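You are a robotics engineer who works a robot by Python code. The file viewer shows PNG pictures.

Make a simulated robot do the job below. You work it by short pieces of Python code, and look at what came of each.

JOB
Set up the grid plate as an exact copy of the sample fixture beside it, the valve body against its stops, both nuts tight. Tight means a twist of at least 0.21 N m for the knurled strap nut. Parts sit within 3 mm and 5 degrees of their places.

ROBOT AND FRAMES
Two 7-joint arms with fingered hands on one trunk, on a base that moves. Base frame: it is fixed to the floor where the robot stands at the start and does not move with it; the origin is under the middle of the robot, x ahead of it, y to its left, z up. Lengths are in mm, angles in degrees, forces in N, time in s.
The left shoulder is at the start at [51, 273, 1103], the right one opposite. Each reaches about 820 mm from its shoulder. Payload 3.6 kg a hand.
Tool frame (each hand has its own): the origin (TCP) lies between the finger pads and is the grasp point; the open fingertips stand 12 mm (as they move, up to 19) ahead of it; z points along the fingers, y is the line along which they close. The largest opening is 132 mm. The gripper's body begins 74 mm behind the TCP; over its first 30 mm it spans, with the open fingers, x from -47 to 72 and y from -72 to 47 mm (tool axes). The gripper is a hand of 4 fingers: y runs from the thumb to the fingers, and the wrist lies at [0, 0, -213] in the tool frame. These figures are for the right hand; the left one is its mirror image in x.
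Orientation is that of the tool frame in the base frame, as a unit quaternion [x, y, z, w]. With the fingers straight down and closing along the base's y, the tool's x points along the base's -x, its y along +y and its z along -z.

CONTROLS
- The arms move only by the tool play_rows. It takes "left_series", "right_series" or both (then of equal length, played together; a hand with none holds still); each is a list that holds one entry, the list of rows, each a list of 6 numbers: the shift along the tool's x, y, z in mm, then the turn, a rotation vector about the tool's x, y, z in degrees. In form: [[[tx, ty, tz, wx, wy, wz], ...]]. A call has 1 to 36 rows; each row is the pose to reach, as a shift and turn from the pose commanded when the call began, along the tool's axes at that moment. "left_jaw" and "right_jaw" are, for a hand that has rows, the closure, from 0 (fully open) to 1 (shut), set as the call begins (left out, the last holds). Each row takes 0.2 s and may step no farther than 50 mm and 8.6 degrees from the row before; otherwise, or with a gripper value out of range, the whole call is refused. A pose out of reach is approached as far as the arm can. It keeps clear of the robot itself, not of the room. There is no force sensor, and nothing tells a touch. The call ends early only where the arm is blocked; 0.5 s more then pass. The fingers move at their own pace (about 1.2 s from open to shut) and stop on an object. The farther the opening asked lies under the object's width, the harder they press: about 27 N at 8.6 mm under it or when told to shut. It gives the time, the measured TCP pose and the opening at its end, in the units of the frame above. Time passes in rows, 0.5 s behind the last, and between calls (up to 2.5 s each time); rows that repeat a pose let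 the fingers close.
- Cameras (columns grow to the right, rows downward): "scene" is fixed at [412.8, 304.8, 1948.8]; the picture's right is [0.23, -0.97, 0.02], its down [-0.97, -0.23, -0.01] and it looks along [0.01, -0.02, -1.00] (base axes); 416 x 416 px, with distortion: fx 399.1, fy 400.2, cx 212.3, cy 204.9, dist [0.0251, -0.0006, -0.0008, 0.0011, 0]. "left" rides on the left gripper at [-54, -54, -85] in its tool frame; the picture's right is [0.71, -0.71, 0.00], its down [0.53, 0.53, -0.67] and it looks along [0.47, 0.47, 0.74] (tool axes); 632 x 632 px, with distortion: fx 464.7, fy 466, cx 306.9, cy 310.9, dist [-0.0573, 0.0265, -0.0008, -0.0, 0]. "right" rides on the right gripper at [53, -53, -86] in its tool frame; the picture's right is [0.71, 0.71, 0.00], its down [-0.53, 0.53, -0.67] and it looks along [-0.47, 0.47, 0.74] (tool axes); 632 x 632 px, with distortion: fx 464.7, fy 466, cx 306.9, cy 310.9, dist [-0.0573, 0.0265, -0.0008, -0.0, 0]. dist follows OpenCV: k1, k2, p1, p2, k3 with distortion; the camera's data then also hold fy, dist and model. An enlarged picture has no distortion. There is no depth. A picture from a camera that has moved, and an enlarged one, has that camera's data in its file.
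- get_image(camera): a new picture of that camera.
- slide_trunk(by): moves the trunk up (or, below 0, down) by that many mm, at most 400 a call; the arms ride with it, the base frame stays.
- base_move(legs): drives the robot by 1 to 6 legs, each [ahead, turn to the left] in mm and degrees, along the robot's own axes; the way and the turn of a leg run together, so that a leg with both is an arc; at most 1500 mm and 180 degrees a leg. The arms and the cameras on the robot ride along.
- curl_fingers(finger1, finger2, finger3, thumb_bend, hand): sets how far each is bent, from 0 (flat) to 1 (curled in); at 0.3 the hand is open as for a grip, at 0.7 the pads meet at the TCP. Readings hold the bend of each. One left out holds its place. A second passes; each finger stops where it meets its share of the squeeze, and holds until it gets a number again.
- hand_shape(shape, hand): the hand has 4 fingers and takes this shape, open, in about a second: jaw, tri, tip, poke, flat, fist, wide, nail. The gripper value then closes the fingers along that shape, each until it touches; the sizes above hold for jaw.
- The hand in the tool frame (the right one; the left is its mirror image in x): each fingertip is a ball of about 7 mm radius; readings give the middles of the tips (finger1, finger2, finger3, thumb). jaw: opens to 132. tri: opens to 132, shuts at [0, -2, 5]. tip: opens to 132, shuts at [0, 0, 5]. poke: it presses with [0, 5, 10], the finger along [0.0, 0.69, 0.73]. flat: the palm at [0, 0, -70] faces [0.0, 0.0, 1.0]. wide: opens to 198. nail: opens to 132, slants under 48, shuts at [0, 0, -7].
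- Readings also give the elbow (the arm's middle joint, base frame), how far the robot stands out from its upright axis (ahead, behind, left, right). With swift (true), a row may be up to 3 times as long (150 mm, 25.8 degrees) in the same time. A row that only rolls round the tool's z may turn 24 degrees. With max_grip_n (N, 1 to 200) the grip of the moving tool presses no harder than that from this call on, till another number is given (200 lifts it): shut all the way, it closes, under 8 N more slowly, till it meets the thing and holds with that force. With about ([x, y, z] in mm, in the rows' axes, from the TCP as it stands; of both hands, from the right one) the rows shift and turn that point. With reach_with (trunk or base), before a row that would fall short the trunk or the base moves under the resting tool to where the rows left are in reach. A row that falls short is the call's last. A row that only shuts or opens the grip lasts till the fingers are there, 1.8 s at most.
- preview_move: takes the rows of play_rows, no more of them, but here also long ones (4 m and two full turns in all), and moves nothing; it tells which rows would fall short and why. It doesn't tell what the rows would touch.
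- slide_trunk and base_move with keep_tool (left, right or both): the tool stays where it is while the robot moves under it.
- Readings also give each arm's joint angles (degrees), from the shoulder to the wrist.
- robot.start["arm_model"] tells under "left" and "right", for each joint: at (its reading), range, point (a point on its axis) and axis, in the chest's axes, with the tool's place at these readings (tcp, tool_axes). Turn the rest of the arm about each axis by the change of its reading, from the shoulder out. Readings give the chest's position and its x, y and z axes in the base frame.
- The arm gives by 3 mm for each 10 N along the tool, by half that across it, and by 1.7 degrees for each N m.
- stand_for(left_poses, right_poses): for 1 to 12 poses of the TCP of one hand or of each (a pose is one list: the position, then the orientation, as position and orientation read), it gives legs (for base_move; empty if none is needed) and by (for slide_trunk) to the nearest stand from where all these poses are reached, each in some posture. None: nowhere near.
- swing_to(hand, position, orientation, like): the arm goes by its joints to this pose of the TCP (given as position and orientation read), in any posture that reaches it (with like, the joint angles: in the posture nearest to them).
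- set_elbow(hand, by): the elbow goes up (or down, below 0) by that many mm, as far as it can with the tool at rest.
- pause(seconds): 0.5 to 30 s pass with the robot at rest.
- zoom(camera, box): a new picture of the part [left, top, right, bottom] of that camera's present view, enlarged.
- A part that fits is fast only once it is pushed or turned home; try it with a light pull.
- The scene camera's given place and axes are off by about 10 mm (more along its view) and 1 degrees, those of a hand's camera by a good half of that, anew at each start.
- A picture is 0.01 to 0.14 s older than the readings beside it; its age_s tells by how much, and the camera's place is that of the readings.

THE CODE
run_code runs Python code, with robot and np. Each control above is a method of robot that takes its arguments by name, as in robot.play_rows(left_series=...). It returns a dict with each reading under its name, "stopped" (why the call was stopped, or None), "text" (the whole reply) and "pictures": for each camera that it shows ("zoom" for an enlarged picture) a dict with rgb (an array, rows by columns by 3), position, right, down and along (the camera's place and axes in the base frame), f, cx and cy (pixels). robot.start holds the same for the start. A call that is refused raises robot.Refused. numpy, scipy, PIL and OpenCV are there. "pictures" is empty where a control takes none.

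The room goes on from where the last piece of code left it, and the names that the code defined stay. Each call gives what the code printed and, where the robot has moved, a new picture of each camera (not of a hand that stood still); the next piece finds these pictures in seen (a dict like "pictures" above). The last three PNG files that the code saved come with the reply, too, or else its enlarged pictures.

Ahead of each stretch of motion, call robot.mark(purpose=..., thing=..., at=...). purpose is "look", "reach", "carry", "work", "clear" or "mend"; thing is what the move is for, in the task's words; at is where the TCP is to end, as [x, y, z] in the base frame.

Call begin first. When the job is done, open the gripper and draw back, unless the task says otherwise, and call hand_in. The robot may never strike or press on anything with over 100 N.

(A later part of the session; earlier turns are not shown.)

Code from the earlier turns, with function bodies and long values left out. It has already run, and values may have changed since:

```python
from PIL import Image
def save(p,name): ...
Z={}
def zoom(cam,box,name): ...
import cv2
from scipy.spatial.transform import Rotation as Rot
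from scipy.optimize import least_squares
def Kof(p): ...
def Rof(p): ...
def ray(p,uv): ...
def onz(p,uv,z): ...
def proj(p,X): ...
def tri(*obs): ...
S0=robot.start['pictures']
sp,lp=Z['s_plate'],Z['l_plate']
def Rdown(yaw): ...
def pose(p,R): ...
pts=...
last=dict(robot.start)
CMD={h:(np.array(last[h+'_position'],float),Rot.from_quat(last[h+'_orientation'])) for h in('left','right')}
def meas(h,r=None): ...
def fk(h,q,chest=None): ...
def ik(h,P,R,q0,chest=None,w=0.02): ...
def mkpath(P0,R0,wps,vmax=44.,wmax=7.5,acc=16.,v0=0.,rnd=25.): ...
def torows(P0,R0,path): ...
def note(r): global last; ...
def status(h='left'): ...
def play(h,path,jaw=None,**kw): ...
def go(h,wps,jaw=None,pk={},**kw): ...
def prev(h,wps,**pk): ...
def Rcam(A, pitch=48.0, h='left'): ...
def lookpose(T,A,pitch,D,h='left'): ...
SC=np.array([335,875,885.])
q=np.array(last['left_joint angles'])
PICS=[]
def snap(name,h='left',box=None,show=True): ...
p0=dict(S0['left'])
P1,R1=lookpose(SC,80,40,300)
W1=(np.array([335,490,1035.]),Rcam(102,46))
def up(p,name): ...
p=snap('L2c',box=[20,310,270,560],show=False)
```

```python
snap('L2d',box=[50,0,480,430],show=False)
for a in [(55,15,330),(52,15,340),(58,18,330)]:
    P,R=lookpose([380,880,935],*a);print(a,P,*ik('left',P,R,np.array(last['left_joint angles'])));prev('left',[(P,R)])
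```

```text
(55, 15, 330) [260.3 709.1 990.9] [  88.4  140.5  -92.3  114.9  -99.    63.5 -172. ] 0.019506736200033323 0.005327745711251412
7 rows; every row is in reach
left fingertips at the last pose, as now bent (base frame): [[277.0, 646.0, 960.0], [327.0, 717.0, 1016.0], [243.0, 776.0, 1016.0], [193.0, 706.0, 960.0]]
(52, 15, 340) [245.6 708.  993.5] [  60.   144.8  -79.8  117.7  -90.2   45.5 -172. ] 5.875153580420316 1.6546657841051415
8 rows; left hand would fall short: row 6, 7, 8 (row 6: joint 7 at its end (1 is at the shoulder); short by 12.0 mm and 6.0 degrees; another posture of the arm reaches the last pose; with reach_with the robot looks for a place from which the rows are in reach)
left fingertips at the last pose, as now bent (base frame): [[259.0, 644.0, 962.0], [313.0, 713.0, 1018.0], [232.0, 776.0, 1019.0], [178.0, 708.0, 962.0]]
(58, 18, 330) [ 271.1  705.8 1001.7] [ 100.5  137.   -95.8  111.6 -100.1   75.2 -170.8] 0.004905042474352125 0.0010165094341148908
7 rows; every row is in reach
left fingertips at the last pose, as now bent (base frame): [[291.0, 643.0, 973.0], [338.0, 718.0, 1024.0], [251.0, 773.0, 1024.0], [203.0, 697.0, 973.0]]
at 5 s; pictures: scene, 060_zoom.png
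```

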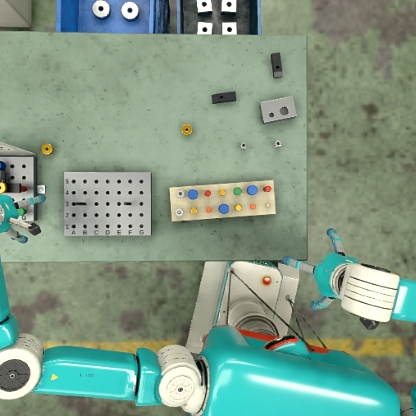

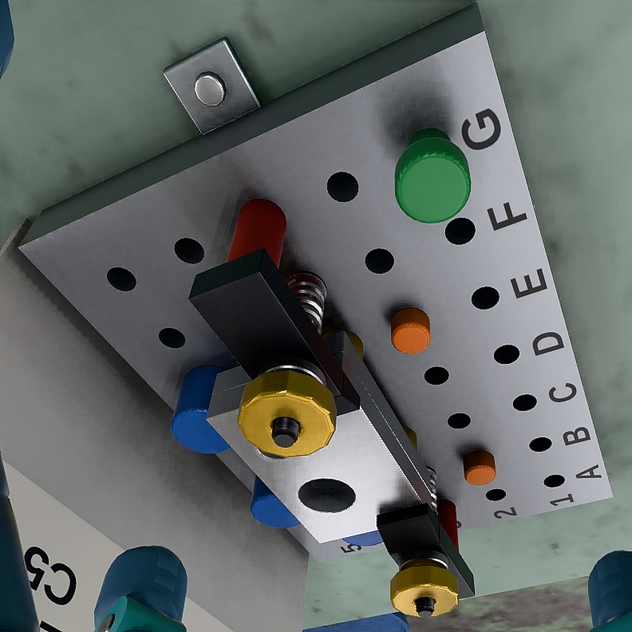

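```python
P,R=lookpose([392,876,930],57,13,335);prev('left',[(P,R)])
robot.mark(purpose='look',thing='card and side of the sample fixture',at=[float(x) for x in P])
go('left',[(P,R)])
p=snap('L3',show=False)
p=snap('L3a',box=[130,170,510,550],show=False);up(p,'L3a')
p=snap('L3b',box=[240,170,480,410],show=False);up(p,'L3b')
```

```text
7 rows; every row is in reach
left fingertips at the last pose, as now bent (base frame): [[295.0, 634.0, 947.0], [341.0, 705.0, 1006.0], [254.0, 761.0, 1006.0], [208.0, 691.0, 947.0]]
left t 6.8 stopped None P [272.5 695.4 980.2] meas-cmd [-2.2 -0.   0.5] rot [-0. -0. -0.] gap 132.1 q [98.9, 139.2, -99.5, 118.9, -108.0, 68.7, -164.0]
at 7 s; pictures: scene, left, L3a.png, L3b.png
```

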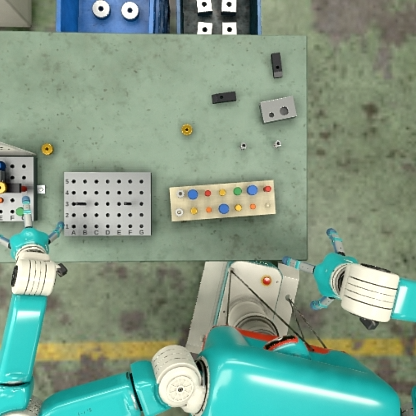

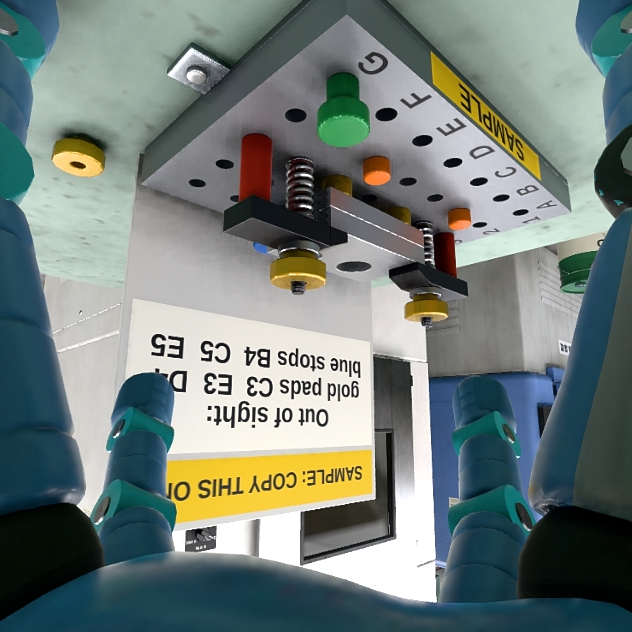

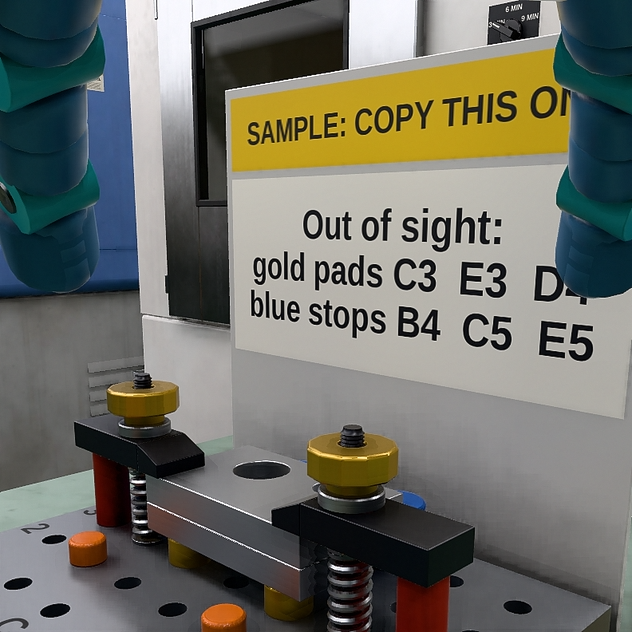

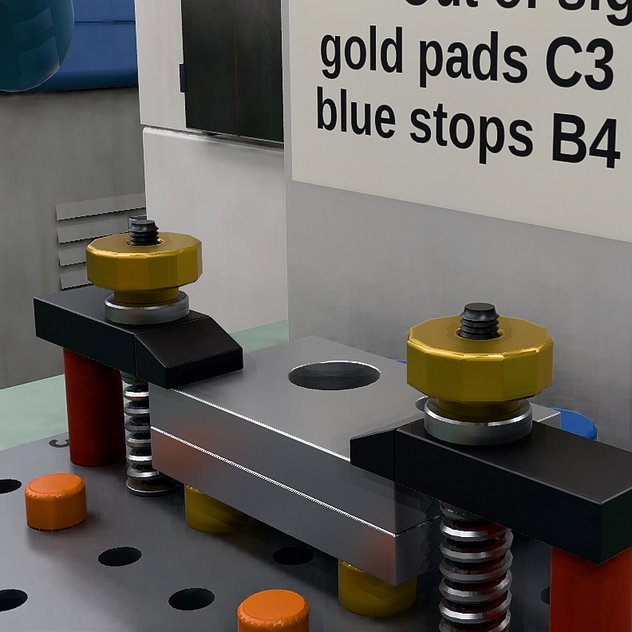

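```python
p=snap('L3c',box=[205,55,405,255],show=False);up(p,'L3c')
p=snap('L3d',box=[235,200,355,320],show=False);up(p,'L3d')
p=snap('L3e',box=[30,105,135,210],show=False);up(p,'L3e')
p=snap('L3f',box=[360,90,560,290],show=False)
p=snap('L3g',box=[130,320,235,425],show=False)
```

```text
at 7 s; pictures: L3c.png, L3d.png, L3e.png
```

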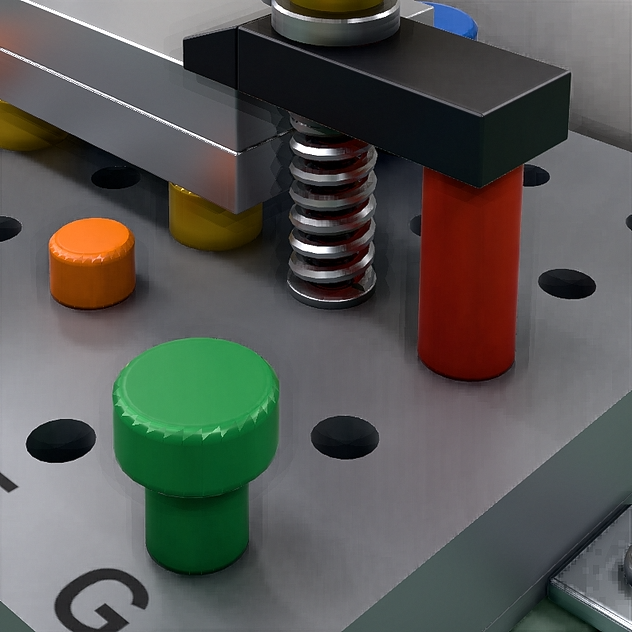

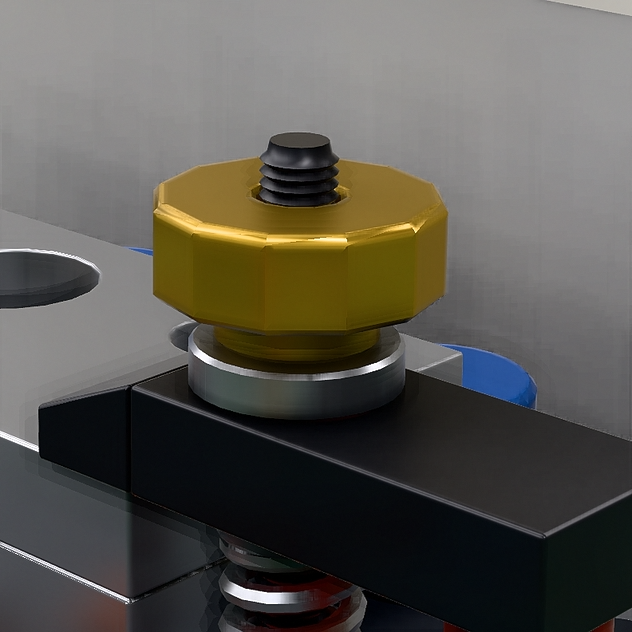

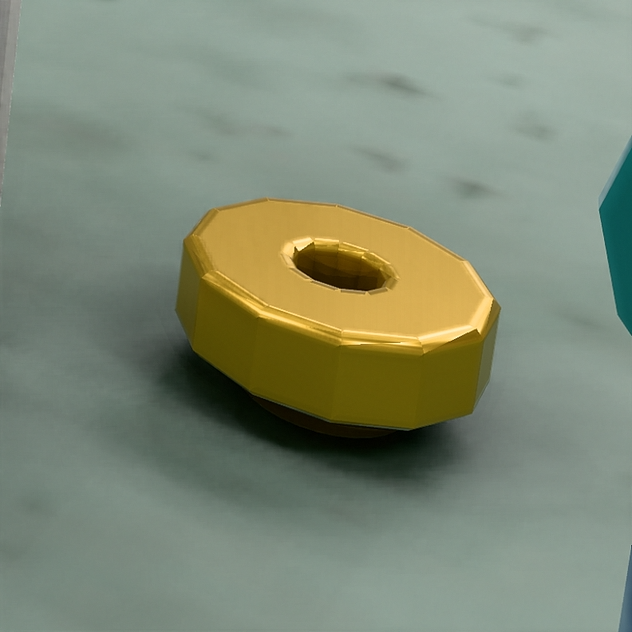

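```python
np.set_printoptions(precision=2,suppress=True,linewidth=170)
def gxy(n): return np.array([(ord(n[0])-68)*30.,(int(n[1])-3)*30.,0])
ALLH=[c+str(r) for c in 'ABCDEFG' for r in range(1,6)]
def Dof(p): return np.array(p.get('dist',np.zeros(5)),float)
def pnp(p,corr):
    X=np.array([gxy(n) for n in corr]);u=np.array(list(corr.values()),float)
    ok,r,t=cv2.solvePnP(X,u,Kof(p),Dof(p),flags=cv2.SOLVEPNP_IPPE);r,t=cv2.solvePnPRefineLM(X,u,Kof(p),Dof(p),r,t)
    return r,t
def patch(p,pf,c,half=9,res=.15):
    g=np.arange(-half,half+1e-6,res);xx,yy=np.meshgrid(g,g)
    X=np.c_[xx.ravel()+c[0],yy.ravel()+c[1],np.full(xx.size,c[2])]
    uv=pf(X).reshape(len(g),len(g),2).astype(np.float32);H,W=p['rgb'].shape[:2]
    if uv.min()<0 or uv[...,0].max()>W-1 or uv[...,1].max()>H-1:return None,g
    return cv2.remap(p['rgb'],uv[...,0],uv[...,1],cv2.INTER_CUBIC),g
def findhole(p,pf,c,r0=5.,tol=.18,search=3.):
    im,g=patch(p,pf,c,half=r0+search+.5)
    if im is None:return None
    gr=im.astype(np.float32).mean(2);res=g[1]-g[0];n=len(g)
    cen=np.zeros(2)
    xx,yy=np.meshgrid(g,g);rr=np.hypot(xx,yy)
    lo=np.median(gr[rr<2]);hi=np.percentile(gr[(rr>r0+1.5)&(rr<r0+3)],60)
    if hi-lo<18 or lo>0.6*hi:return None
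    th=np.linspace(0,2*np.pi,48,endpoint=False);rs=np.arange(1,r0+search,.05)
    for it in range(2):
        mx=((cen[0]+np.outer(np.cos(th),rs)-g[0])/res).astype(np.float32);my=((cen[1]+np.outer(np.sin(th),rs)-g[0])/res).astype(np.float32)
        pr=cv2.remap(gr,mx,my,cv2.INTER_LINEAR,borderMode=cv2.BORDER_REPLICATE)
        E=[]
        for k in range(len(th)):
            h_=hi if it==0 else np.median(pr[k,(rs>r0+1.2)&(rs<r0+2.2)])
            if h_-lo<.45*(hi-lo):continue
            i=np.argmax(pr[k]>(lo+h_)/2)
            if i>0:E.append(cen+rs[i]*np.array([np.cos(th[k]),np.sin(th[k])]))
        if len(E)<42:return None
        E=np.array(E);s=least_squares(lambda a:np.hypot(*(E-a[:2]).T)-a[2],[*cen,r0],loss='soft_l1',f_scale=.1);cen=s.x[:2]
    e=np.std(np.hypot(*(E-cen).T)-s.x[2])
    if e>tol or abs(s.x[2]-r0)>.7:return None
    return pf(np.array([[c[0]+cen[0],c[1]+cen[1],c[2]]]))[0],s.x[2],e
def holes_from(p,corr):
    for it in range(2):
        r,t=pnp(p,corr);pf=lambda X:cv2.projectPoints(np.array(X,float),r,t,Kof(p),Dof(p))[0][:,0]
        f={n:findhole(p,pf,gxy(n)) for n in ALLH};f={n:v for n,v in f.items() if v}
        corr={n:v[0] for n,v in f.items()}
    r,t=pnp(p,corr);e=np.array([cv2.projectPoints(gxy(n)[None],r,t,Kof(p),Dof(p))[0][0,0]-u for n,u in corr.items()])
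    print(p.get('name'),len(corr),'rms px',np.sqrt((e**2).mean()).round(3),'r',np.mean([v[1] for v in f.values()]).round(2),list(corr))
    p['holes']=corr;p['pnp']=(r,t)
holes_from(Z['L1'],{'F1':(340,37),'F2':(275,38),'F4':(149,41),'F5':(87,43),'E1':(338,102),'A1':(334,283),'A5':(160,284),'C3':(235,207)})
holes_from(Z['L0'],{'G1':(222,91),'A1':(146,253),'G4':(109,23),'A4':(56,211),'D1':(180,182)})
holes_from(Z['L2'],{'G2':(282,123),'F1':(363,153),'F2':(308,174),'E1':(382,200),'A1':(429,327),'G4':(176,168),'G5':(129,187),'F5':(164,228),'A2':(389,337)})
try: holes_from(Z['L3'],{'G2':(295,116),'F1':(386,115),'E1':(422,141),'A1':(520,212),'G4':(224,164),'G5':(197,183),'D2':(406,182)})
except Exception as e: print(e)
for n in ('L0','L1','L2','L3'):
    p=Z[n];P,R=p['tcp'];print(n,R.inv().apply(p['position']-P),np.degrees((R.inv()*Rot.from_matrix(Rof(p))).as_rotvec()))
```

```text
L1 27 rms px 0.028 r 5.08 ['A1', 'A2', 'A4', 'A5', 'B1', 'B2', 'B4', 'B5', 'C1', 'C2', 'C3', 'C4', 'C5', 'D1', 'D2', 'D3', 'D4', 'D5', 'E1', 'E2', 'E3', 'E4', 'E5', 'F1', 'F2', 'F4', 'F5']
None 28 rms px 0.035 r 5.03 ['A1', 'A2', 'A4', 'B1', 'B2', 'B4', 'C1', 'C2', 'C3', 'C4', 'C5', 'D1', 'D2', 'D3', 'D4', 'D5', 'E1', 'E2', 'E3', 'E4', 'E5', 'F1', 'F2', 'F4', 'G1', 'G2', 'G3', 'G4']
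L2 14 rms px 0.027 r 5.05 ['A1', 'A2', 'B1', 'C1', 'C2', 'D1', 'D2', 'E1', 'F1', 'F2', 'F5', 'G2', 'G4', 'G5']
L3 12 rms px 0.034 r 5.03 ['A1', 'A2', 'B1', 'C1', 'C2', 'D1', 'D2', 'E1', 'F1', 'G2', 'G4', 'G5']
L0 [-54.17 -54.4  -84.19] [-39.84  16.54 -42.87]
L1 [-53.51 -54.1  -85.49] [-39.82  16.31 -42.97]
L2 [-53.02 -55.12 -84.35] [-39.74  16.46 -42.95]
L3 [-54.93 -52.97 -85.76] [-39.8   16.74 -42.99]
at 7 s; pictures: none, as the robot has not moved
```

```python
def T(P,R):
    M=np.eye(4);M[:3,:3]=R.as_matrix() if isinstance(R,Rot) else R;M[:3,3]=P;return M
def Tv(v): return T(v[:3],Rot.from_rotvec(np.radians(v[3:])))
def vT(M): return np.r_[M[:3,3],np.degrees(Rot.from_matrix(M[:3,:3]).as_rotvec())]
inv=np.linalg.inv
MN=Tv(np.array([-54,-54,-85,-39.8,16.5,-42.95]))
def Tcam(p): return T(p['position'],Rot.from_matrix(Rof(p)))
def Tpnp(p):
    r,t=p['pnp'];return T(t.ravel(),Rot.from_rotvec(r.ravel()))
for src in ('cam','tcp','cmd'):
    def hand(p): return Tcam(p)@inv(MN) if src=='cam' else T(*p[src])
    def f(x):
        M=MN@Tv(x[:6]);pl=Tv(np.r_[x[6:9],0,0,x[9]]);sa=Tv(np.r_[x[10:12],x[8],0,0,x[12]]);e=[]
        for n,o in (('L0',pl),('L1',pl),('L2',sa),('L3',sa)):
            p=Z[n];H=o@inv(Tpnp(p))@inv(M);d=vT(inv(hand(p))@H);e+=list(d*[1,1,1,3,3,3])
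        return np.r_[e,x[:3]/20,x[3:6]/2]
    s=least_squares(f,np.r_[np.zeros(6),366,555,871,-77,335,875,-77])
    print(src,s.x);print((s.fun[:24].reshape(4,6)/[1,1,1,3,3,3]))
for n in ('L0','L1','L2','L3'):
    p=Z[n];print(n,vT(inv(T(*p['cmd']))@Tcam(p)@inv(MN)),vT(inv(T(*p['cmd']))@T(*p['tcp'])))
print(robot.get_image(camera='left')['text'])
```

```text
cam [ -0.05   7.99   6.56   0.08  -0.68  -0.53 369.61 546.27 874.82 -76.56 336.04 857.74 -76.51]
[[ 0.12 -0.08 -0.85  0.04 -0.02 -0.08]
 [-0.07  0.12  0.46 -0.   -0.01  0.05]
 [ 0.02 -0.06  0.37 -0.08  0.02 -0.07]
 [-0.05  0.04  0.02  0.03 -0.01  0.1 ]]
tcp [  0.21   8.21   9.13   0.08  -1.09  -0.23 370.09 547.81 873.56 -77.02 339.26 859.52 -77.11]
[[-0.02 -0.08 -0.6   0.1   0.11 -0.06]
 [ 0.06  0.06 -0.4  -0.02 -0.11  0.06]
 [ 0.35 -0.26  0.94 -0.03 -0.03  0.04]
 [-0.38  0.3   0.07 -0.07  0.   -0.03]]
cmd [ -0.96   8.34   8.52   0.07  -0.81  -0.26 371.35 548.15 873.79 -77.09 340.58 859.1  -76.87]
[[-0.36  0.07 -0.29 -0.02 -0.03  0.22]
 [ 0.24 -0.28  0.9   0.2  -0.02 -0.13]
 [ 0.08  0.16 -0.23 -0.06  0.09 -0.05]
 [ 0.06  0.06 -0.38 -0.13 -0.07 -0.04]]
L0 [-0.13 -0.34  0.74 -0.    0.06  0.06] [ 0.  0. -0.  0. -0.  0.]
L1 [ 0.47 -0.97  0.56  0.27  0.07 -0.42] [ 0.27 -1.05  0.98  0.35  0.22 -0.47]
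L2 [ 1.39 -1.7  -0.71  0.1   0.17 -0.04] [ 0.51 -0.52 -1.46  0.06  0.23 -0.06]
L3 [ 0.28 -1.01 -1.97  0.04  0.16 -0.14] [ 0.81 -1.82 -1.09 -0.03 -0.03 -0.02]
taken
at 7 s; pictures: none, as the robot has not moved
```

```python
def setcam(p,Tc):
    q=dict(p);q['position']=Tc[:3,3].copy();q['right'],q['down'],q['along']=Tc[:3,0].copy(),Tc[:3,1].copy(),Tc[:3,2].copy();return q
def insample(n): return setcam(Z[n],inv(Tpnp(Z[n[:2]])))
fl=lambda u:(631-u[0],631-u[1])
a,b,c,d,e_,a3,b3,d2=[insample(n) for n in('L2a','L2b','L3c','L3d','L3e','L3a','L3b','L2d')]
print('strapR heel front top',*tri((a,fl((393,402))),(c,fl((484,115)))))
print('strapR heel back top',*tri((a,fl((548,343))),(c,fl((571,69)))))
print('strapR heel front bottom',*tri((a,fl((387,454))),(c,fl((479,189)))))
print('strapR nose start top',*tri((a,fl((215,133))),(c,fl((238,27)))))
print('strapR nose tip top',*tri((a,fl((176,102))),(c,fl((184,36)))))
print('studR top',*tri((a,fl((339,33))),(d,fl((299,140)))))
print('studL top',*tri((b,fl((222,96))),(b3,fl((144,221)))))
print('strapL nose front bottom',*tri((b,fl((217,339))),(b3,fl((167,388)))))
print('strapL nose back bottom',*tri((b,fl((329,313))),(b3,fl((243,369)))))
print('strapL heel front top',*tri((b,fl((114,134))),(b3,fl((34,298)))))
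print('body back left top',*tri((b,fl((455,252))),(b3,fl((313,335)))))
print('body front right bottom',*tri((a,fl((211,274))),(c,fl((236,213)))))
print('body front right seam',*tri((a,fl((213,228))),(c,fl((237,153)))))
print('body back right top',*tri((a,fl((509,82))),(d,fl((462,352)))))
print('big bore',*tri((b,fl((438,354))),(b3,fl((335,375)))))
print('orange R',*tri((a,fl((65,255))),(c,fl((92,240)))))
print('orange L',*tri((b,fl((102,398))),(b3,fl((55,487)))))
print('green',*tri((d2,(433,187)),(c,fl((196,381)))))
```

```text
strapR heel front top [ 99.93 -12.08  49.59] [0.2, 0.2]
strapR heel back top [100.05  11.11  49.89] [0.0, 0.0]
strapR heel front bottom [ 99.38 -11.19  37.1 ] [0.2, 0.2]
strapR nose start top [ 48.11 -11.87  49.26] [0.1, 0.1]
strapR nose tip top [ 34.72 -12.1   43.98] [0.0, 0.0]
studR top [60.04 -0.34 75.21] [0.0, 0.0]
studL top [-59.17  -0.38  75.56] [0.1, 0.1]
strapL nose front bottom [-33.71 -12.21  38.22] [0.1, 0.1]
strapL nose back bottom [-34.49  11.88  37.42] [0.1, 0.1]
strapL heel front top [-101.21  -11.15   48.71] [0.2, 0.2]
body back left top [-45.48  45.71  37.25] [0.2, 0.2]
body front right bottom [45.67 -9.72 12.67] [0.2, 0.2]
body front right seam [45.88 -9.89 24.49] [0.0, 0.0]
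body back right top [46.33 44.78 37.76] [0.1, 0.1]
big bore [-13.84  25.92  37.32] [0.2, 0.2]
orange R [ 29.76 -29.87   9.3 ] [0.0, 0.0]
orange L [-61.24 -29.58   8.71] [0.2, 0.2]
green [ 90.9  -60.68  24.84] [0.2, 0.2]
at 7 s; pictures: none, as the robot has not moved
```

```python
for n,bx in [('sP',[60,158,156,254]),('sT1',[162,168,232,238]),('sT2',[212,164,282,234])]:
    snap(n,'scene',box=bx,show=(n!='sP'))
PLv=np.array([369.6,546.3,874.5,0,0,-76.6]);SAv=np.array([336.0,857.7,874.5,0,0,-76.5])
def tf(M,X): X=np.array(X,float);return X@M[:3,:3].T+M[:3,3]
# rough shift between the scene camera's nominal pose and the plate pose
sh=onz(sp,(208,213),874.5)-PLv[:3];print(sh)
obs=[]
for n,o,key in (('sP',PLv,'P'),('s_sample',SAv,'S'),('s_sample',PLv,'P'),('s_card',SAv,'S')):
    p=Z[n];M=Tv(o);pf=lambda X:proj(p,tf(M,X)+sh)
    f={k:findhole(p,pf,gxy(k),tol=.25,search=4.5) for k in ALLH};f={k:v for k,v in f.items() if v};print(n,key,list(f))
    obs+=[(n,key,k,v[0]) for k,v in f.items()]
TS0=Tcam(S0['scene'])
def fs(x):
    Tc=TS0@Tv(x[:6]);sa=Tv(np.r_[x[6:8],874.5,0,0,x[8]]);e=[]
    for n,key,k,u in obs:
        e+=list((proj(setcam(Z[n],Tc),tf(Tv(PLv) if key=='P' else sa,gxy(k)))[0]-u)/.15)
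    return np.r_[e,x[:3]/15,x[3:6]/1.5]
s=least_squares(fs,np.r_[np.zeros(6),336,857.7,-76.5],loss='soft_l1');print(s.x,np.sqrt(np.mean(s.fun**2)),np.sqrt(np.diag(inv(s.jac.T@s.jac))))
TS=TS0@Tv(s.x[:6]);print(TS[:3,3],vT(inv(Tv(PLv))@Tv(np.r_[s.x[6:8],874.5,0,0,s.x[8]])),vT(inv(Tv(PLv))@Tv(SAv)))
```

```text
[-2.54 15.44  0.  ]
sP P ['A1', 'A2', 'A3', 'A4', 'A5', 'B1', 'B2', 'B4', 'B5', 'C1', 'C2', 'C3', 'C4', 'C5', 'D1', 'D2', 'D3', 'D4', 'D5', 'E1', 'E2', 'E3', 'E4', 'E5', 'F1', 'F2', 'F4', 'F5', 'G1', 'G2', 'G3', 'G4', 'G5']
s_sample S ['F1', 'F2', 'F4', 'F5', 'G2', 'G4', 'G5']
s_sample P ['A1', 'A2', 'A3', 'A4', 'A5', 'B1', 'B2', 'B4', 'B5', 'C1', 'C2', 'C3', 'C4', 'C5']
s_card S ['F5', 'G4', 'G5']
[ -1.03  -3.6   -8.83  -0.25   0.95  -0.02 336.69 857.21 -76.61] 0.21698789999192636 [1.54 1.6  0.68 0.08 0.08 0.01 0.08 0.11 0.05]
[ 415.94  306.76 1957.65] [-310.08   40.04    0.      0.      0.     -0.01] [-310.71   39.48    0.      0.      0.      0.1 ]
at 7 s; pictures: sT1.png, sT2.png
```

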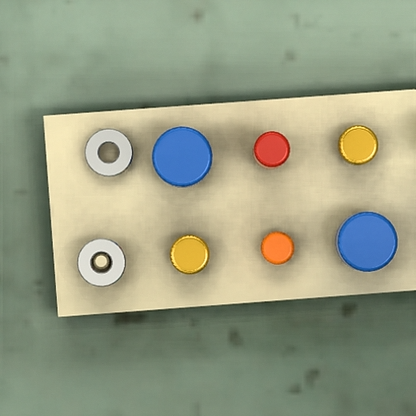

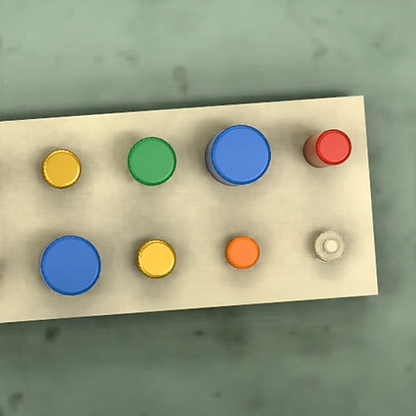

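```python
def circle(p,c,r,half=None,res=.1,pol=None,search=1.5,ang=None,chan=None):
    """fit a horizontal circle of radius ~r at height c[2]; p is a calibrated picture. Returns centre, radius, rms"""
    c=np.array(c,float);th=np.linspace(0,2*np.pi,72,endpoint=False) if ang is None else np.radians(np.linspace(ang[0],ang[1],60))
    im=p['rgb'].astype(np.float32)
    for it in range(3):
        rs=np.arange(r-search,r+search,.04)
        X=np.stack([c[0]+np.outer(np.cos(th),rs),c[1]+np.outer(np.sin(th),rs),np.full((len(th),len(rs)),c[2])],-1)
        uv=proj(p,X.reshape(-1,3)).reshape(len(th),len(rs),2).astype(np.float32)
        pr=cv2.remap(im,uv[...,0],uv[...,1],cv2.INTER_CUBIC)
        if chan is not None:pr=(pr@np.array(chan,np.float32))[...,None]
        pr=cv2.GaussianBlur(pr,(0,0),sigmaX=3,sigmaY=.5).reshape(len(th),len(rs),-1)
        g=np.linalg.norm(np.diff(pr,axis=1),axis=2) if pol is None else pol*np.diff(pr,axis=1).mean(2)
        E=X[np.arange(len(th)),g.argmax(1),:2]
        s=least_squares(lambda a:np.hypot(*(E-a[:2]).T)-a[2],[*c[:2],r],loss='cauchy',f_scale=.15);c[:2]=s.x[:2];r=s.x[2];search=max(search*.7,.8)
    return c,round(r,2),round(float(np.median(np.abs(s.fun))),2)
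ZT=863.
HT={'o':9,'g':12,'b':26,'r':37,'k':25,'w':14};RD={'o':7,'g':9,'b':14,'r':7,'k':10,'w':11}
TR={}
for n,pic,u in [('w2','sT1',(108,152)),('b1','sT1',(182,156)),('r1','sT1',(272,149)),('g2','sT1',(358,145)),('w1','sT1',(101,262)),('g1','sT1',(190,255)),('o1','sT1',(277,248)),('b2','sT1',(367,241)),('k1','sT2',(152,161)),('b3','sT2',(240,154)),('r2','sT2',(334,146)),('g3','sT2',(156,258)),('o2','sT2',(242,252))]:
    p=setcam(Z[pic],TS);z=ZT+(5 if n=='w2' else HT[n[0]])
    c,r,e=circle(p,onz(p,u,z),RD[n[0]]);TR[n]=c;print(n,c,r,e,tf(inv(Tv(PLv)),c))
AT=np.degrees(np.arctan2(*(TR['g1']-TR['g3'])[1::-1]));print('tray azimuth',AT)
H=np.r_[TR['o1'][:2],942.]
wp=[(np.array([310,520,1015.]),Rcam(95,44),None,80),(H,Rcam(AT))]
prev('left',wp)
robot.mark(purpose='reach',thing='orange pin',at=[float(x) for x in np.r_[H[:2],876]])
go('left',wp,jaw=1-30/132)
print(last['left_fingertips'],last['left_bend'])
p=snap('H1',show=False)
```

```text
w2 [441.33 363.26 868.  ] 10.49 0.01 [194.68  27.36  -6.5 ]
b1 [446.56 329.65 889.  ] 13.53 0.04 [228.59  24.66  14.5 ]
r1 [458.7  291.26 900.  ] 7.99 0.04 [268.74  27.57  25.5 ]
g2 [470.83 252.96 875.  ] 8.27 0.07 [308.81  30.49   0.5 ]
w1 [391.69 354.54 877.  ] 10.51 0.02 [191.66 -22.96   2.5 ]
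g1 [404.39 316.54 875.  ] 8.28 0.08 [231.57 -19.4    0.5 ]
o1 [416.4  277.98 872.  ] 7.56 0.06 [271.86 -16.66  -2.5 ]
b2 [428.52 239.53 889.  ] 13.5 0.03 [312.07 -13.78  14.5 ]
k1 [482.81 214.45 888.  ] 11.01 0.04 [349.06  33.22  13.5 ]
b3 [494.98 175.93 889.  ] 13.54 0.04 [389.35  36.13  14.5 ]
r2 [507.08 137.51 900.  ] 8.03 0.03 [429.52  39.    25.5 ]
g3 [440.67 201.19 875.  ] 8.26 0.1 [352.18 -10.85   0.5 ]
o2 [452.74 162.44 872.  ] 7.51 0.04 [392.68  -8.08  -2.5 ]
tray azimuth 107.45777382241901
15 rows; every row is in reach
left fingertips at the last pose, as now bent (base frame): [[479.0, 244.0, 938.0], [448.0, 343.0, 938.0], [350.0, 312.0, 938.0], [381.0, 213.0, 938.0]]
left t 10.2 stopped None P [413.6 277.4 941.8] meas-cmd [-2.8  -0.58 -0.2 ] rot [-0.    0.47 -0.34] gap 29.9 q [102.8, 76.5, -90.4, 116.6, -73.1, 80.3, -59.6]
[[-22.0, 0.1, 5.4], [-0.6, 21.5, 5.3], [22.0, 0.7, 5.2], [0.4, -21.5, 5.1]] [0.61, 0.61, 0.61, 0.61]
at 10 s; pictures: scene, left
```

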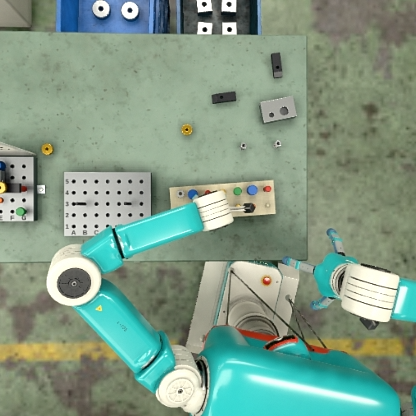

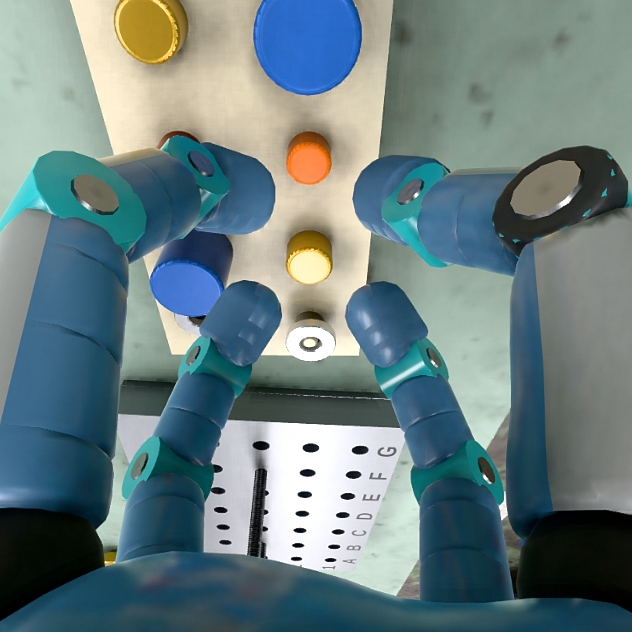

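```python
snap('H1a',box=[230,0,390,160],show=False);snap('H1b',box=[230,115,390,275]);snap('H1c',box=[230,220,390,380]);snap('H1d',box=[200,395,410,605])
MC=MN@Tv(np.array([-0.05,7.99,6.56,0.08,-0.68,-0.53]))
def handread(p):
    a=Tcam(p)@inv(MN);b=T(*p['tcp']);return a@Tv(vT(inv(a)@b)*.4)
def cal(n):
    p=Z[n] if isinstance(n,str) else n
    return setcam(p,handread(p)@MC)
p=cal('H1d');pf=lambda X:proj(p,tf(Tv(PLv),X))
f={k:findhole(p,pf,gxy(k),tol=.25,search=4.5) for k in ALLH};f={k:v for k,v in f.items() if v};print({k:(v[0]-pf(gxy(k)[None])[0]) for k,v in f.items()})
Z['H1d']['holes']={k:v[0] for k,v in f.items()}
ph=cal('H1')
for n,u in [('o1',(309,165)),('g1',(310,265)),('w1',(310,343)),('b2',(307,36)),('g2',(147,34))]:
    uu=proj(setcam(Z['sT1'],TS),TR[n])[0];print(n,*tri((setcam(Z['sT1'],TS),uu),(ph,u)),TR[n])
pt=setcam(Z['H1'],MC)
print(MC[:3,3])
for nm,(a,b,c,d) in {'mid':((95,194),(547,188),(140,466),(487,470)),'dist':((201,163),(410,191),(195,355),(434,358))}.items():
    ff=lambda x:np.r_[proj(pt,[-x[0],-x[2],x[1]])[0]-a,proj(pt,[-x[2],x[0],x[1]])[0]-c,proj(pt,[x[0],-x[2],x[1]])[0]-d]
    s=least_squares(ff,[40,-20,10]);print(nm,s.x,s.fun,'thumb',proj(pt,[-s.x[2],-s.x[0],s.x[1]])[0]-b)
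print('tips',proj(pt,[[-22,0,5.2],[0,22,5.2],[22,0,5.2],[0,-22,5.2]]))
```

```text
{'A1': array([4.06, 0.29]), 'A2': array([ 4.17, -0.01]), 'B1': array([4.3 , 0.27]), 'B2': array([ 4.4 , -0.05]), 'B4': array([ 4.7 , -0.75]), 'C1': array([4.51, 0.21]), 'C2': array([ 4.7 , -0.09]), 'C4': array([ 5.01, -0.81]), 'D1': array([4.76, 0.23]), 'D2': array([ 4.95, -0.11]), 'D4': array([ 5.36, -0.83]), 'E1': array([5.1 , 0.21]), 'E2': array([ 5.32, -0.11]), 'F1': array([5.46, 0.21]), 'F2': array([ 5.66, -0.13]), 'G1': array([5.86, 0.27]), 'G2': array([ 6.08, -0.11]), 'G3': array([ 6.39, -0.48])}
o1 [415.69 278.07 882.57] [0.7, 0.7] [416.4  277.98 872.  ]
g1 [403.62 316.21 882.92] [0.9, 0.9] [404.39 316.54 875.  ]
w1 [391.4  354.01 885.73] [0.5, 0.5] [391.69 354.54 877.  ]
b2 [427.87 239.82 895.8 ] [0.6, 0.6] [428.52 239.53 889.  ]
g2 [469.62 253.84 883.28] [0.9, 0.9] [470.83 252.96 875.  ]
[-46.73 -46.67 -85.48]
mid [ 46.6  -33.21   7.7 ] [-0.08  0.11 -2.04 -0.39 -1.88  0.15] thumb [-12.52   9.21]
dist [35.79 -6.29  6.93] [-0.42  0.51 -2.53 -0.15 -1.91 -0.61] thumb [ 17.7  -26.04]
tips [[242.38 204.59]
 [253.27 310.66]
 [371.7  311.8 ]
 [384.73 205.62]]
at 10 s; pictures: H1b.png, H1c.png, H1d.png
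```

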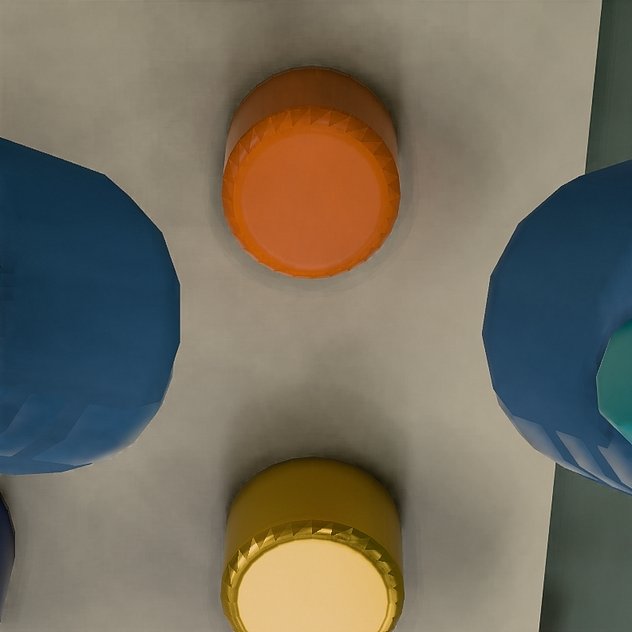

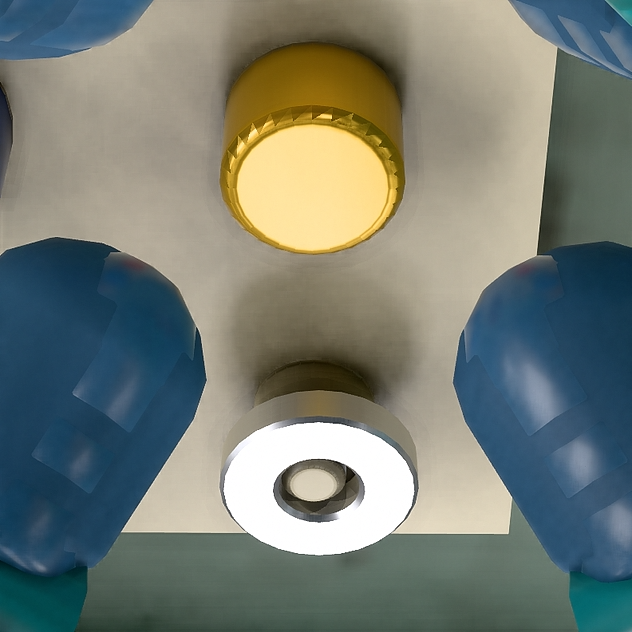

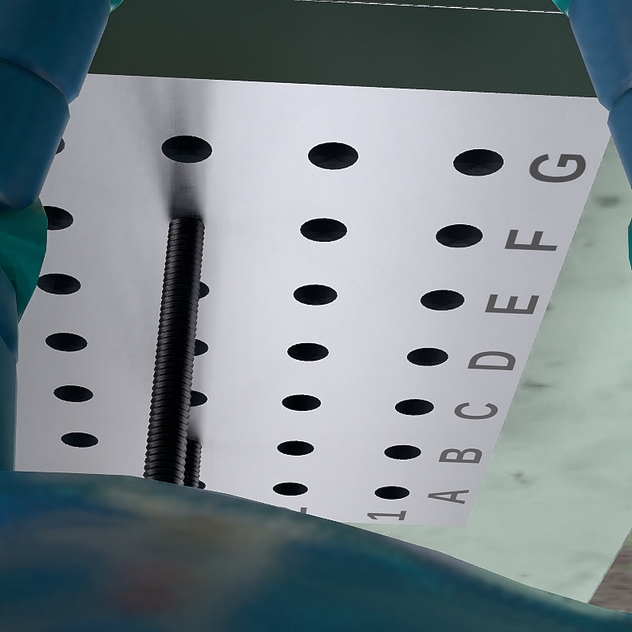

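```python
sil={('H1c',(0,22)):[(60,237),(120,250),(155,275),(180,300),(198,340),(206,380)],
     ('H1c',(22,0)):[(600,241),(550,255),(500,285),(478,300),(463,330),(454,375)],
     ('H1b',(-22,0)):[(105,175),(140,205),(163,235),(180,290),(180,340),(172,372),(158,410),(120,445),(80,465)],
     ('H1b',(0,-22)):[(585,176),(525,220),(492,270),(483,330),(495,390),(520,430),(560,465)]}
def silres(M,rho):
    e=[]
    for (n,c),us in sil.items():
        p=setcam(Z[n],M);C=np.r_[c,5.1]
        for u in us:
            o,v=ray(p,u);d=C-o;e.append(np.linalg.norm(d-(d@v)*v)-rho)
    return np.array(e)
def fm(x):
    M=MC.copy();M[:3,3]+=x[:3];return silres(M,x[3])
s=least_squares(fm,[0,0,0,7.5]);print('tips only',MC[:3,3]+s.x[:3],s.x[3],s.fun)
VIEWS=[('L0','P'),('L1','P'),('L2','S'),('L3','S'),('H1d','P')]
SArel=Tv(np.array([-310.05,40,0,0,0,0]))
def campose_grid(p):
    r,t=pnp(p,p['holes']);return inv(T(t.ravel(),Rot.from_rotvec(r.ravel())))
def handeye(usetips=True,views=None):
    views=views or VIEWS
    G=[(handread(Z[n]),(SArel if k=='S' else np.eye(4))@campose_grid(Z[n])) for n,k in views]
    def f(x):
        M=MN@Tv(x[:6]);pl=Tv(np.r_[x[6:9],0,0,x[9]]);e=[]
        for H,C in G:e+=list(vT(inv(H)@pl@C@inv(M))/[.45,.45,.45,.1,.1,.1])
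        return np.r_[e,x[:3]/10,x[3:6]/1,silres(M,x[10])/1.5 if usetips else x[10]-7]
    s=least_squares(f,np.r_[np.zeros(6),PLv[:3],PLv[5],7.5])
    print(s.x,'\n sd',np.sqrt(np.diag(inv(s.jac.T@s.jac))));print(s.fun[:6*len(G)].reshape(-1,6)*[.45,.45,.45,.1,.1,.1]);print('mount',(MN@Tv(s.x[:6]))[:3,3])
    return MN@Tv(s.x[:6]),np.r_[s.x[6:9],0,0,s.x[9]]
handeye(False);MC2,PL2=handeye(True)
pt=setcam(Z['L1'],MC2)
for nm,(c,d) in {'mid':((101,510),(524,513)),'dist':((117,430),(510,434))}.items():
    ff=lambda x:np.r_[proj(pt,[-7.4,x[0],x[1]])[0]-c,proj(pt,[x[0],-7.4,x[1]])[0]-d]
    s=least_squares(ff,[70,-20]);print(nm,s.x,s.fun)
```

```text
tips only [-41.54 -41.21 -75.69] 8.051007359702675 [ 0.19  0.02 -0.16 -0.04 -0.05  0.16  0.24 -0.26 -0.31  0.08 -0.   -0.03  0.03  0.1   0.2   0.1   0.01 -0.05  0.1  -0.18 -0.37 -0.37 -0.1   0.19  0.18  0.18  0.1   0.05]
[ -0.55   7.92   7.86   0.09  -0.88  -0.42 370.17 547.32 873.83 -76.78   7.  ] 
 sd [0.77 1.3  1.05 0.04 0.07 0.07 0.82 0.48 1.55 0.08 1.  ]
[[ 0.25 -0.13 -0.58  0.08  0.06 -0.05]
 [ 0.38  0.13  0.29  0.01 -0.02  0.07]
 [-0.03 -0.13  0.76 -0.05  0.02 -0.02]
 [-0.26  0.12  0.3  -0.01  0.02  0.05]
 [-0.33  0.02 -0.77 -0.04 -0.09 -0.05]]
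mount [-46.5  -45.74 -84.47]
[  0.     8.95   7.5    0.09  -0.89  -0.41 369.59 547.58 874.82 -76.8    7.28] 
 sd [0.33 0.46 0.72 0.04 0.07 0.06 0.36 0.44 0.71 0.08 0.3 ]
[[ 0.16  0.15 -0.62  0.08  0.06 -0.05]
 [ 0.32  0.06  0.26  0.01 -0.01  0.07]
 [-0.15 -0.29  0.76 -0.05  0.03 -0.02]
 [-0.19  0.08  0.42 -0.01  0.01  0.05]
 [-0.35 -0.08 -0.82 -0.04 -0.09 -0.05]]
mount [-45.74 -45.75 -85.42]
mid [ 59.64 -39.43] [ 1.19 -1.34  1.12  1.34]
dist [ 67.99 -14.77] [ 0.6  -0.15  0.58  0.16]
at 10 s; pictures: none, as the robot has not moved
```

```python
MC=MN@Tv(np.array([-0.4,8.3,7.7,0.09,-0.88,-0.42]));PLold=PLv.copy();PLv=np.array([370.0,547.4,874.2,0,0,-76.78]);PL=Tv(PLv)
TS=PL@inv(Tv(PLold))@TS
CH1=PL@campose_grid(Z['H1d']);Ht=CH1@inv(MC);print('true hand',vT(Ht),'vs read',vT(inv(handread(Z['H1']))@Ht),'vs cmd',vT(inv(T(*CMD['left']))@Ht))
def zfit(p,xy,r,ang,z0,**k):
    # height at which a circle about the known axis xy fits best
    best=[]
    c,rr,e=circle(p,[*xy,z0],r,ang=ang,**k)
    o=p['position'];d=(c-o);t=np.dot(np.array(xy)-o[:2],d[:2])/np.dot(d[:2],d[:2]);X=o+t*d
    return X,round(rr*t,2),e
ZT=872.
for n,pic,u in [('w2','sT1',(108,152)),('b1','sT1',(182,156)),('r1','sT1',(272,149)),('g2','sT1',(358,145)),('w1','sT1',(101,262)),('g1','sT1',(190,255)),('o1','sT1',(277,248)),('b2','sT1',(367,241)),('k1','sT2',(152,161)),('b3','sT2',(240,154)),('r2','sT2',(334,146)),('g3','sT2',(156,258)),('o2','sT2',(242,252))]:
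    p=setcam(Z[pic],TS);z=ZT+(5 if n=='w2' else HT[n[0]])
    c,r,e=circle(p,onz(p,u,z),RD[n[0]]);TR[n]=c;print(n,c,r,e)
pb,pc,pa=[setcam(Z[n],CH1) for n in('H1b','H1c','H1a')]
for nm,p,n,r,far,near in [('o1',pb,'o1',7.5,(311,277),(311,68)),('g1',pc,'g1',8.25,(312,254),(312,42)),('w1',pc,'w1',10.5,(319,555),None)]:
    d=np.array([np.cos(np.radians(AT)),np.sin(np.radians(AT))])
    for u,sg in((far,1),(near,-1)):
        if u is None:continue
        o,v=ray(p,u);t=((TR[n][:2]+sg*r*d-o[:2])@d)/(v[:2]@d);print(nm,'far top' if sg>0 else 'near base',o+t*v-np.r_[TR[n][:2]+sg*r*d,0])
# apparent widths give the distance
for p,a,b in[(pb,(222,195),(400,195)),(pc,(220,178),(405,178)),(pc,(220,485),(418,485))]:
    print([np.linalg.norm(onz(p,a,z)-onz(p,b,z)).round(2) for z in(878,882,886)],onz(p,np.mean([a,b],0),882))
print('tray corner',*tri((setcam(Z['sT1'],TS),(58.5,316.5)),(pc,(510,533))),*tri((setcam(Z['sT1'],TS),(44,115.5)),(setcam(Z['H1'],CH1),(171,354))))
```

```text
true hand [ 414.03  277.77  941.64  -43.23 -174.46    0.1 ] vs read [-0.36 -0.01 -0.78 -0.03 -0.09 -0.05] vs cmd [ 2.   -1.28  0.36  0.12  0.24  0.29]
w2 [440.94 363.65 877.  ] 10.4 0.02
b1 [446.02 330.32 898.  ] 13.42 0.03
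r1 [457.92 292.22 909.  ] 7.92 0.04
g2 [469.84 254.21 884.  ] 8.2 0.07
w1 [391.69 355.16 886.  ] 10.41 0.03
g1 [404.17 317.45 884.  ] 8.2 0.08
o1 [415.94 279.18 881.  ] 7.49 0.07
b2 [427.84 241.04 898.  ] 13.39 0.03
k1 [481.58 216.   897.  ] 10.92 0.04
b3 [493.53 177.77 898.  ] 13.42 0.03
r2 [505.4  139.67 909.  ] 7.96 0.03
g3 [439.76 202.4  884.  ] 8.59 0.09
o2 [451.62 164.52 881.  ] 7.45 0.04
o1 far top [ -0.02  -0.01 880.9 ]
o1 near base [ -0.05  -0.02 872.88]
g1 far top [ -0.12  -0.04 883.99]
g1 near base [ -0.12  -0.04 871.15]
w1 far top [ -0.08  -0.03 886.4 ]
[np.float64(15.22), np.float64(14.81), np.float64(14.4)] [415.99 278.74 882.  ]
[np.float64(18.54), np.float64(18.04), np.float64(17.54)] [403.86 317.73 882.  ]
[np.float64(23.04), np.float64(22.42), np.float64(21.8)] [390.53 358.57 882.  ]
tray corner [362.77 368.9  872.59] [0.1, 0.1] [450.71 396.13 872.63] [0.1, 0.1]
at 10 s; pictures: none, as the robot has not moved
```

```python
ZT=872.6;ZP=874.2
HT={'o':9,'g':12,'b':25.5,'r':37,'k':25,'w':14};RD={'o':7.5,'g':9,'b':14,'r':8,'k':11,'w':11}
def chain(rt):
    t=(rt-22)/51
    J=np.array([[rt+2,5,8.7],[35.3+32.7*t+(6*t*(1-t)),-6.6-8.2*t,9],[46+13.6*t,-33.3-6.1*t,10.5],[34.4,-77,12]])
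    return np.vstack([np.linspace(J[i],J[i+1],8) for i in range(3)])
def handballs(P,R,rts):
    if np.isscalar(rts):rts=[rts]*4
    B=[]
    for d,rt in zip([(-1,0),(0,1),(1,0),(0,-1)],rts):
        c=chain(rt);B.append(np.c_[c[:,0]*d[0],c[:,0]*d[1],c[:,1],c[:,2]])
    B.append([[-50,-50,-95,22],[0,0,-100,30]])
    B=np.vstack(B);return np.c_[R.apply(B[:,:3])+P,B[:,3]]
def clear(P,R,rts,cyl):
    B=handballs(P,R,rts);out=[]
    for n,(x,y,r,top) in cyl.items():
        dr=np.hypot(B[:,0]-x,B[:,1]-y)-r;dz=B[:,2]-top
        d=np.where((dr<0)&(dz<0),np.maximum(dr,dz),np.hypot(np.maximum(dr,0),np.maximum(dz,0)))-B[:,3]
        out.append((round(float(d.min()),1),n))
    return min(out) if out else (99,'')
def hole(n,z=0): return tf(PL,gxy(n)+[0,0,z])
AP=PLv[5]+180
ONP={'sB':(*hole('B3')[:2],4,ZP+75.3),'sF':(*hole('F3')[:2],4,ZP+75.3)}
ONT={n:(*c[:2],RD[n[0]],ZT+(5 if n=='w2' else HT[n[0]])) for n,c in TR.items()}
GZ={'o':13,'g':13.5,'b':21,'r':32,'k':24.5}   # TCP height over the seat
seq=[('o1','E2'),('o2','B2'),('g1','D4'),('g2','C3'),('g3','E3'),('b1','B4'),('b2','C5'),('b3','E5'),('r1','A3'),('r2','G3'),('k1','G1')]
p_,t_=dict(ONP),dict(ONT)
for n,hn in seq:
    k=n[0];t_.pop(n)
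    print(n,'tray',[(a,*clear(np.r_[TR[n][:2],ZT+GZ[k]],Rcam(AT+a),RD[k]+7+4.5,t_)) for a in(-15,0,15)])
    print('   ',hn,[(a,*clear(hole(hn,GZ[k]),Rcam(AP+a),RD[k]+7+3,p_)) for a in(-45,-30,-15,0,15,30,45)])
    p_[hn]=(*hole(hn)[:2],RD[k],ZP+HT[k])
```

```text
o1 tray [(-15, -3.2, 'b2'), (0, -0.8, 'b1'), (15, -3.3, 'b2')]
    E2 [(-45, 15.4, 'sF'), (-30, 5.8, 'sF'), (-15, -4.2, 'sF'), (0, -14.3, 'sF'), (15, -4.2, 'sF'), (30, 5.8, 'sF'), (45, 15.4, 'sF')]
o2 tray [(-15, -1.3, 'b3'), (0, -0.8, 'r2'), (15, -1.2, 'b3')]
    B2 [(-45, -12.9, 'sB'), (-30, -5.1, 'sB'), (-15, 2.1, 'sB'), (0, 8.5, 'sB'), (15, 2.1, 'sB'), (30, -5.1, 'sB'), (45, -12.9, 'sB')]
g1 tray [(-15, -1.1, 'b1'), (0, -0.8, 'r1'), (15, -1.5, 'b1')]
    D4 [(-45, 15.9, 'sF'), (-30, 10.0, 'sB'), (-15, 7.6, 'sB'), (0, 13.6, 'sB'), (15, 7.6, 'sF'), (30, 10.0, 'sF'), (45, 19.0, 'sB')]
g2 tray [(-15, -1.1, 'b2'), (0, 8.2, 'b2'), (15, -1.2, 'b2')]
    C3 [(-45, -12.5, 'sB'), (-30, -5.1, 'sB'), (-15, -0.8, 'D4'), (0, -3.0, 'D4'), (15, -0.8, 'D4'), (30, -5.1, 'sB'), (45, -12.5, 'sB')]
g3 tray [(-15, -2.8, 'b2'), (0, -1.3, 'b3'), (15, -3.2, 'b2')]
    E3 [(-45, -12.5, 'sF'), (-30, -6.0, 'E2'), (-15, -0.8, 'D4'), (0, -3.0, 'D4'), (15, -0.8, 'D4'), (30, -6.0, 'E2'), (45, -12.5, 'sF')]
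b1 tray [(-15, 3.1, 'r1'), (0, 5.5, 'w2'), (15, 2.4, 'w2')]
    B4 [(-45, -12.2, 'sB'), (-30, -5.0, 'sB'), (-15, 1.4, 'C3'), (0, -0.5, 'C3'), (15, 1.4, 'C3'), (30, -5.0, 'sB'), (45, -12.2, 'sB')]
b2 tray [(-15, 3.1, 'r1'), (0, 0.4, 'r1'), (15, 4.1, 'k1')]
    C5 [(-45, 7.2, 'B4'), (-30, -1.7, 'B4'), (-15, -9.8, 'B4'), (0, -11.6, 'B4'), (15, -9.8, 'B4'), (30, -1.7, 'B4'), (45, 7.2, 'B4')]
b3 tray [(-15, 0.2, 'k1'), (0, 8.5, 'k1'), (15, 0.0, 'k1')]
    E5 [(-45, 0.5, 'C5'), (-30, 3.5, 'C5'), (-15, 1.4, 'D4'), (0, -0.5, 'D4'), (15, 1.4, 'D4'), (30, 3.5, 'C5'), (45, 0.5, 'C5')]
r1 tray [(-15, 35.7, 'k1'), (0, 42.6, 'k1'), (15, 35.5, 'k1')]
    A3 [(-45, -12.5, 'sB'), (-30, -5.1, 'sB'), (-15, -0.7, 'B4'), (0, -2.0, 'B4'), (15, -0.7, 'B4'), (30, -5.1, 'sB'), (45, -12.5, 'sB')]
r2 tray [(-15, 35.7, 'k1'), (0, 42.7, 'k1'), (15, 35.6, 'k1')]
    G3 [(-45, -12.5, 'sF'), (-30, -5.1, 'sF'), (-15, 2.2, 'sF'), (0, 8.5, 'sF'), (15, 2.2, 'sF'), (30, -5.1, 'sF'), (45, -12.5, 'sF')]
k1 tray [(-15, 106.6, 'w2'), (0, 112.0, 'w2'), (15, 104.9, 'w2')]
    G1 [(-45, 4.1, 'G3'), (-30, 7.5, 'G3'), (-15, 7.1, 'sF'), (0, 13.3, 'sF'), (15, 15.5, 'G3'), (30, 7.5, 'G3'), (45, 4.1, 'G3')]
at 10 s; pictures: none, as the robot has not moved
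```

```python
OFF={}
def setoff(Ht,h='left'):
    Pc,Rc=CMD[h];OFF[h]=(Ht[:3,3]-Pc,Rot.from_matrix(Ht[:3,:3])*Rc.inv())
    print('offset',OFF[h][0],np.degrees(OFF[h][1].as_rotvec()))
def tc(P,R,*a,h='left'): return (np.array(P,float)-OFF[h][0],OFF[h][1].inv()*R,*a)
def tnow(h='left'): return CMD[h][0]+OFF[h][0],OFF[h][1]*CMD[h][1]
def gapj(g): return 1-g/132.
def hold(h,n,jaw=None,**kw): return play(h,[CMD[h]]*n,jaw,**kw)
setoff(Ht)
G=np.r_[TR['o1'][:2],ZT+13.3];RG=Rcam(AT+2)
go('left',[tc(G+[0,0,25],RG,30,10),tc(G,RG,14)],jaw=gapj(23))
p=snap('G1',show=False);snap('G1a',box=[235,180,395,340])
q=cal('G1a');print(vT(handread(p))[:3],G,last['left_fingertips'])
print(circle(q,[*G[:2],ZT+8.3],7.5,ang=(AT-80,AT+80)))
```

```text
offset [-2.36 -0.21 -0.36] [ 0.    0.27 -0.29]
left t 11.5 stopped None P [415.9 278.8 886.5] meas-cmd [-2.4  -0.59  0.24] rot [ 0.25  0.33 -0.18] gap 23.8 q [96.6, 74.6, -92.8, 117.8, -80.1, 74.2, -55.3]
[415.93 279.26 886.12] [415.94 279.18 885.9 ] [[-17.2, -0.4, 5.3], [-0.5, 17.5, 4.5], [17.8, -0.1, 5.5], [0.4, -18.0, 4.6]]
(array([416.02, 279.79, 880.9 ]), np.float64(7.48), 0.04)
at 11 s; pictures: scene, left, G1a.png
```

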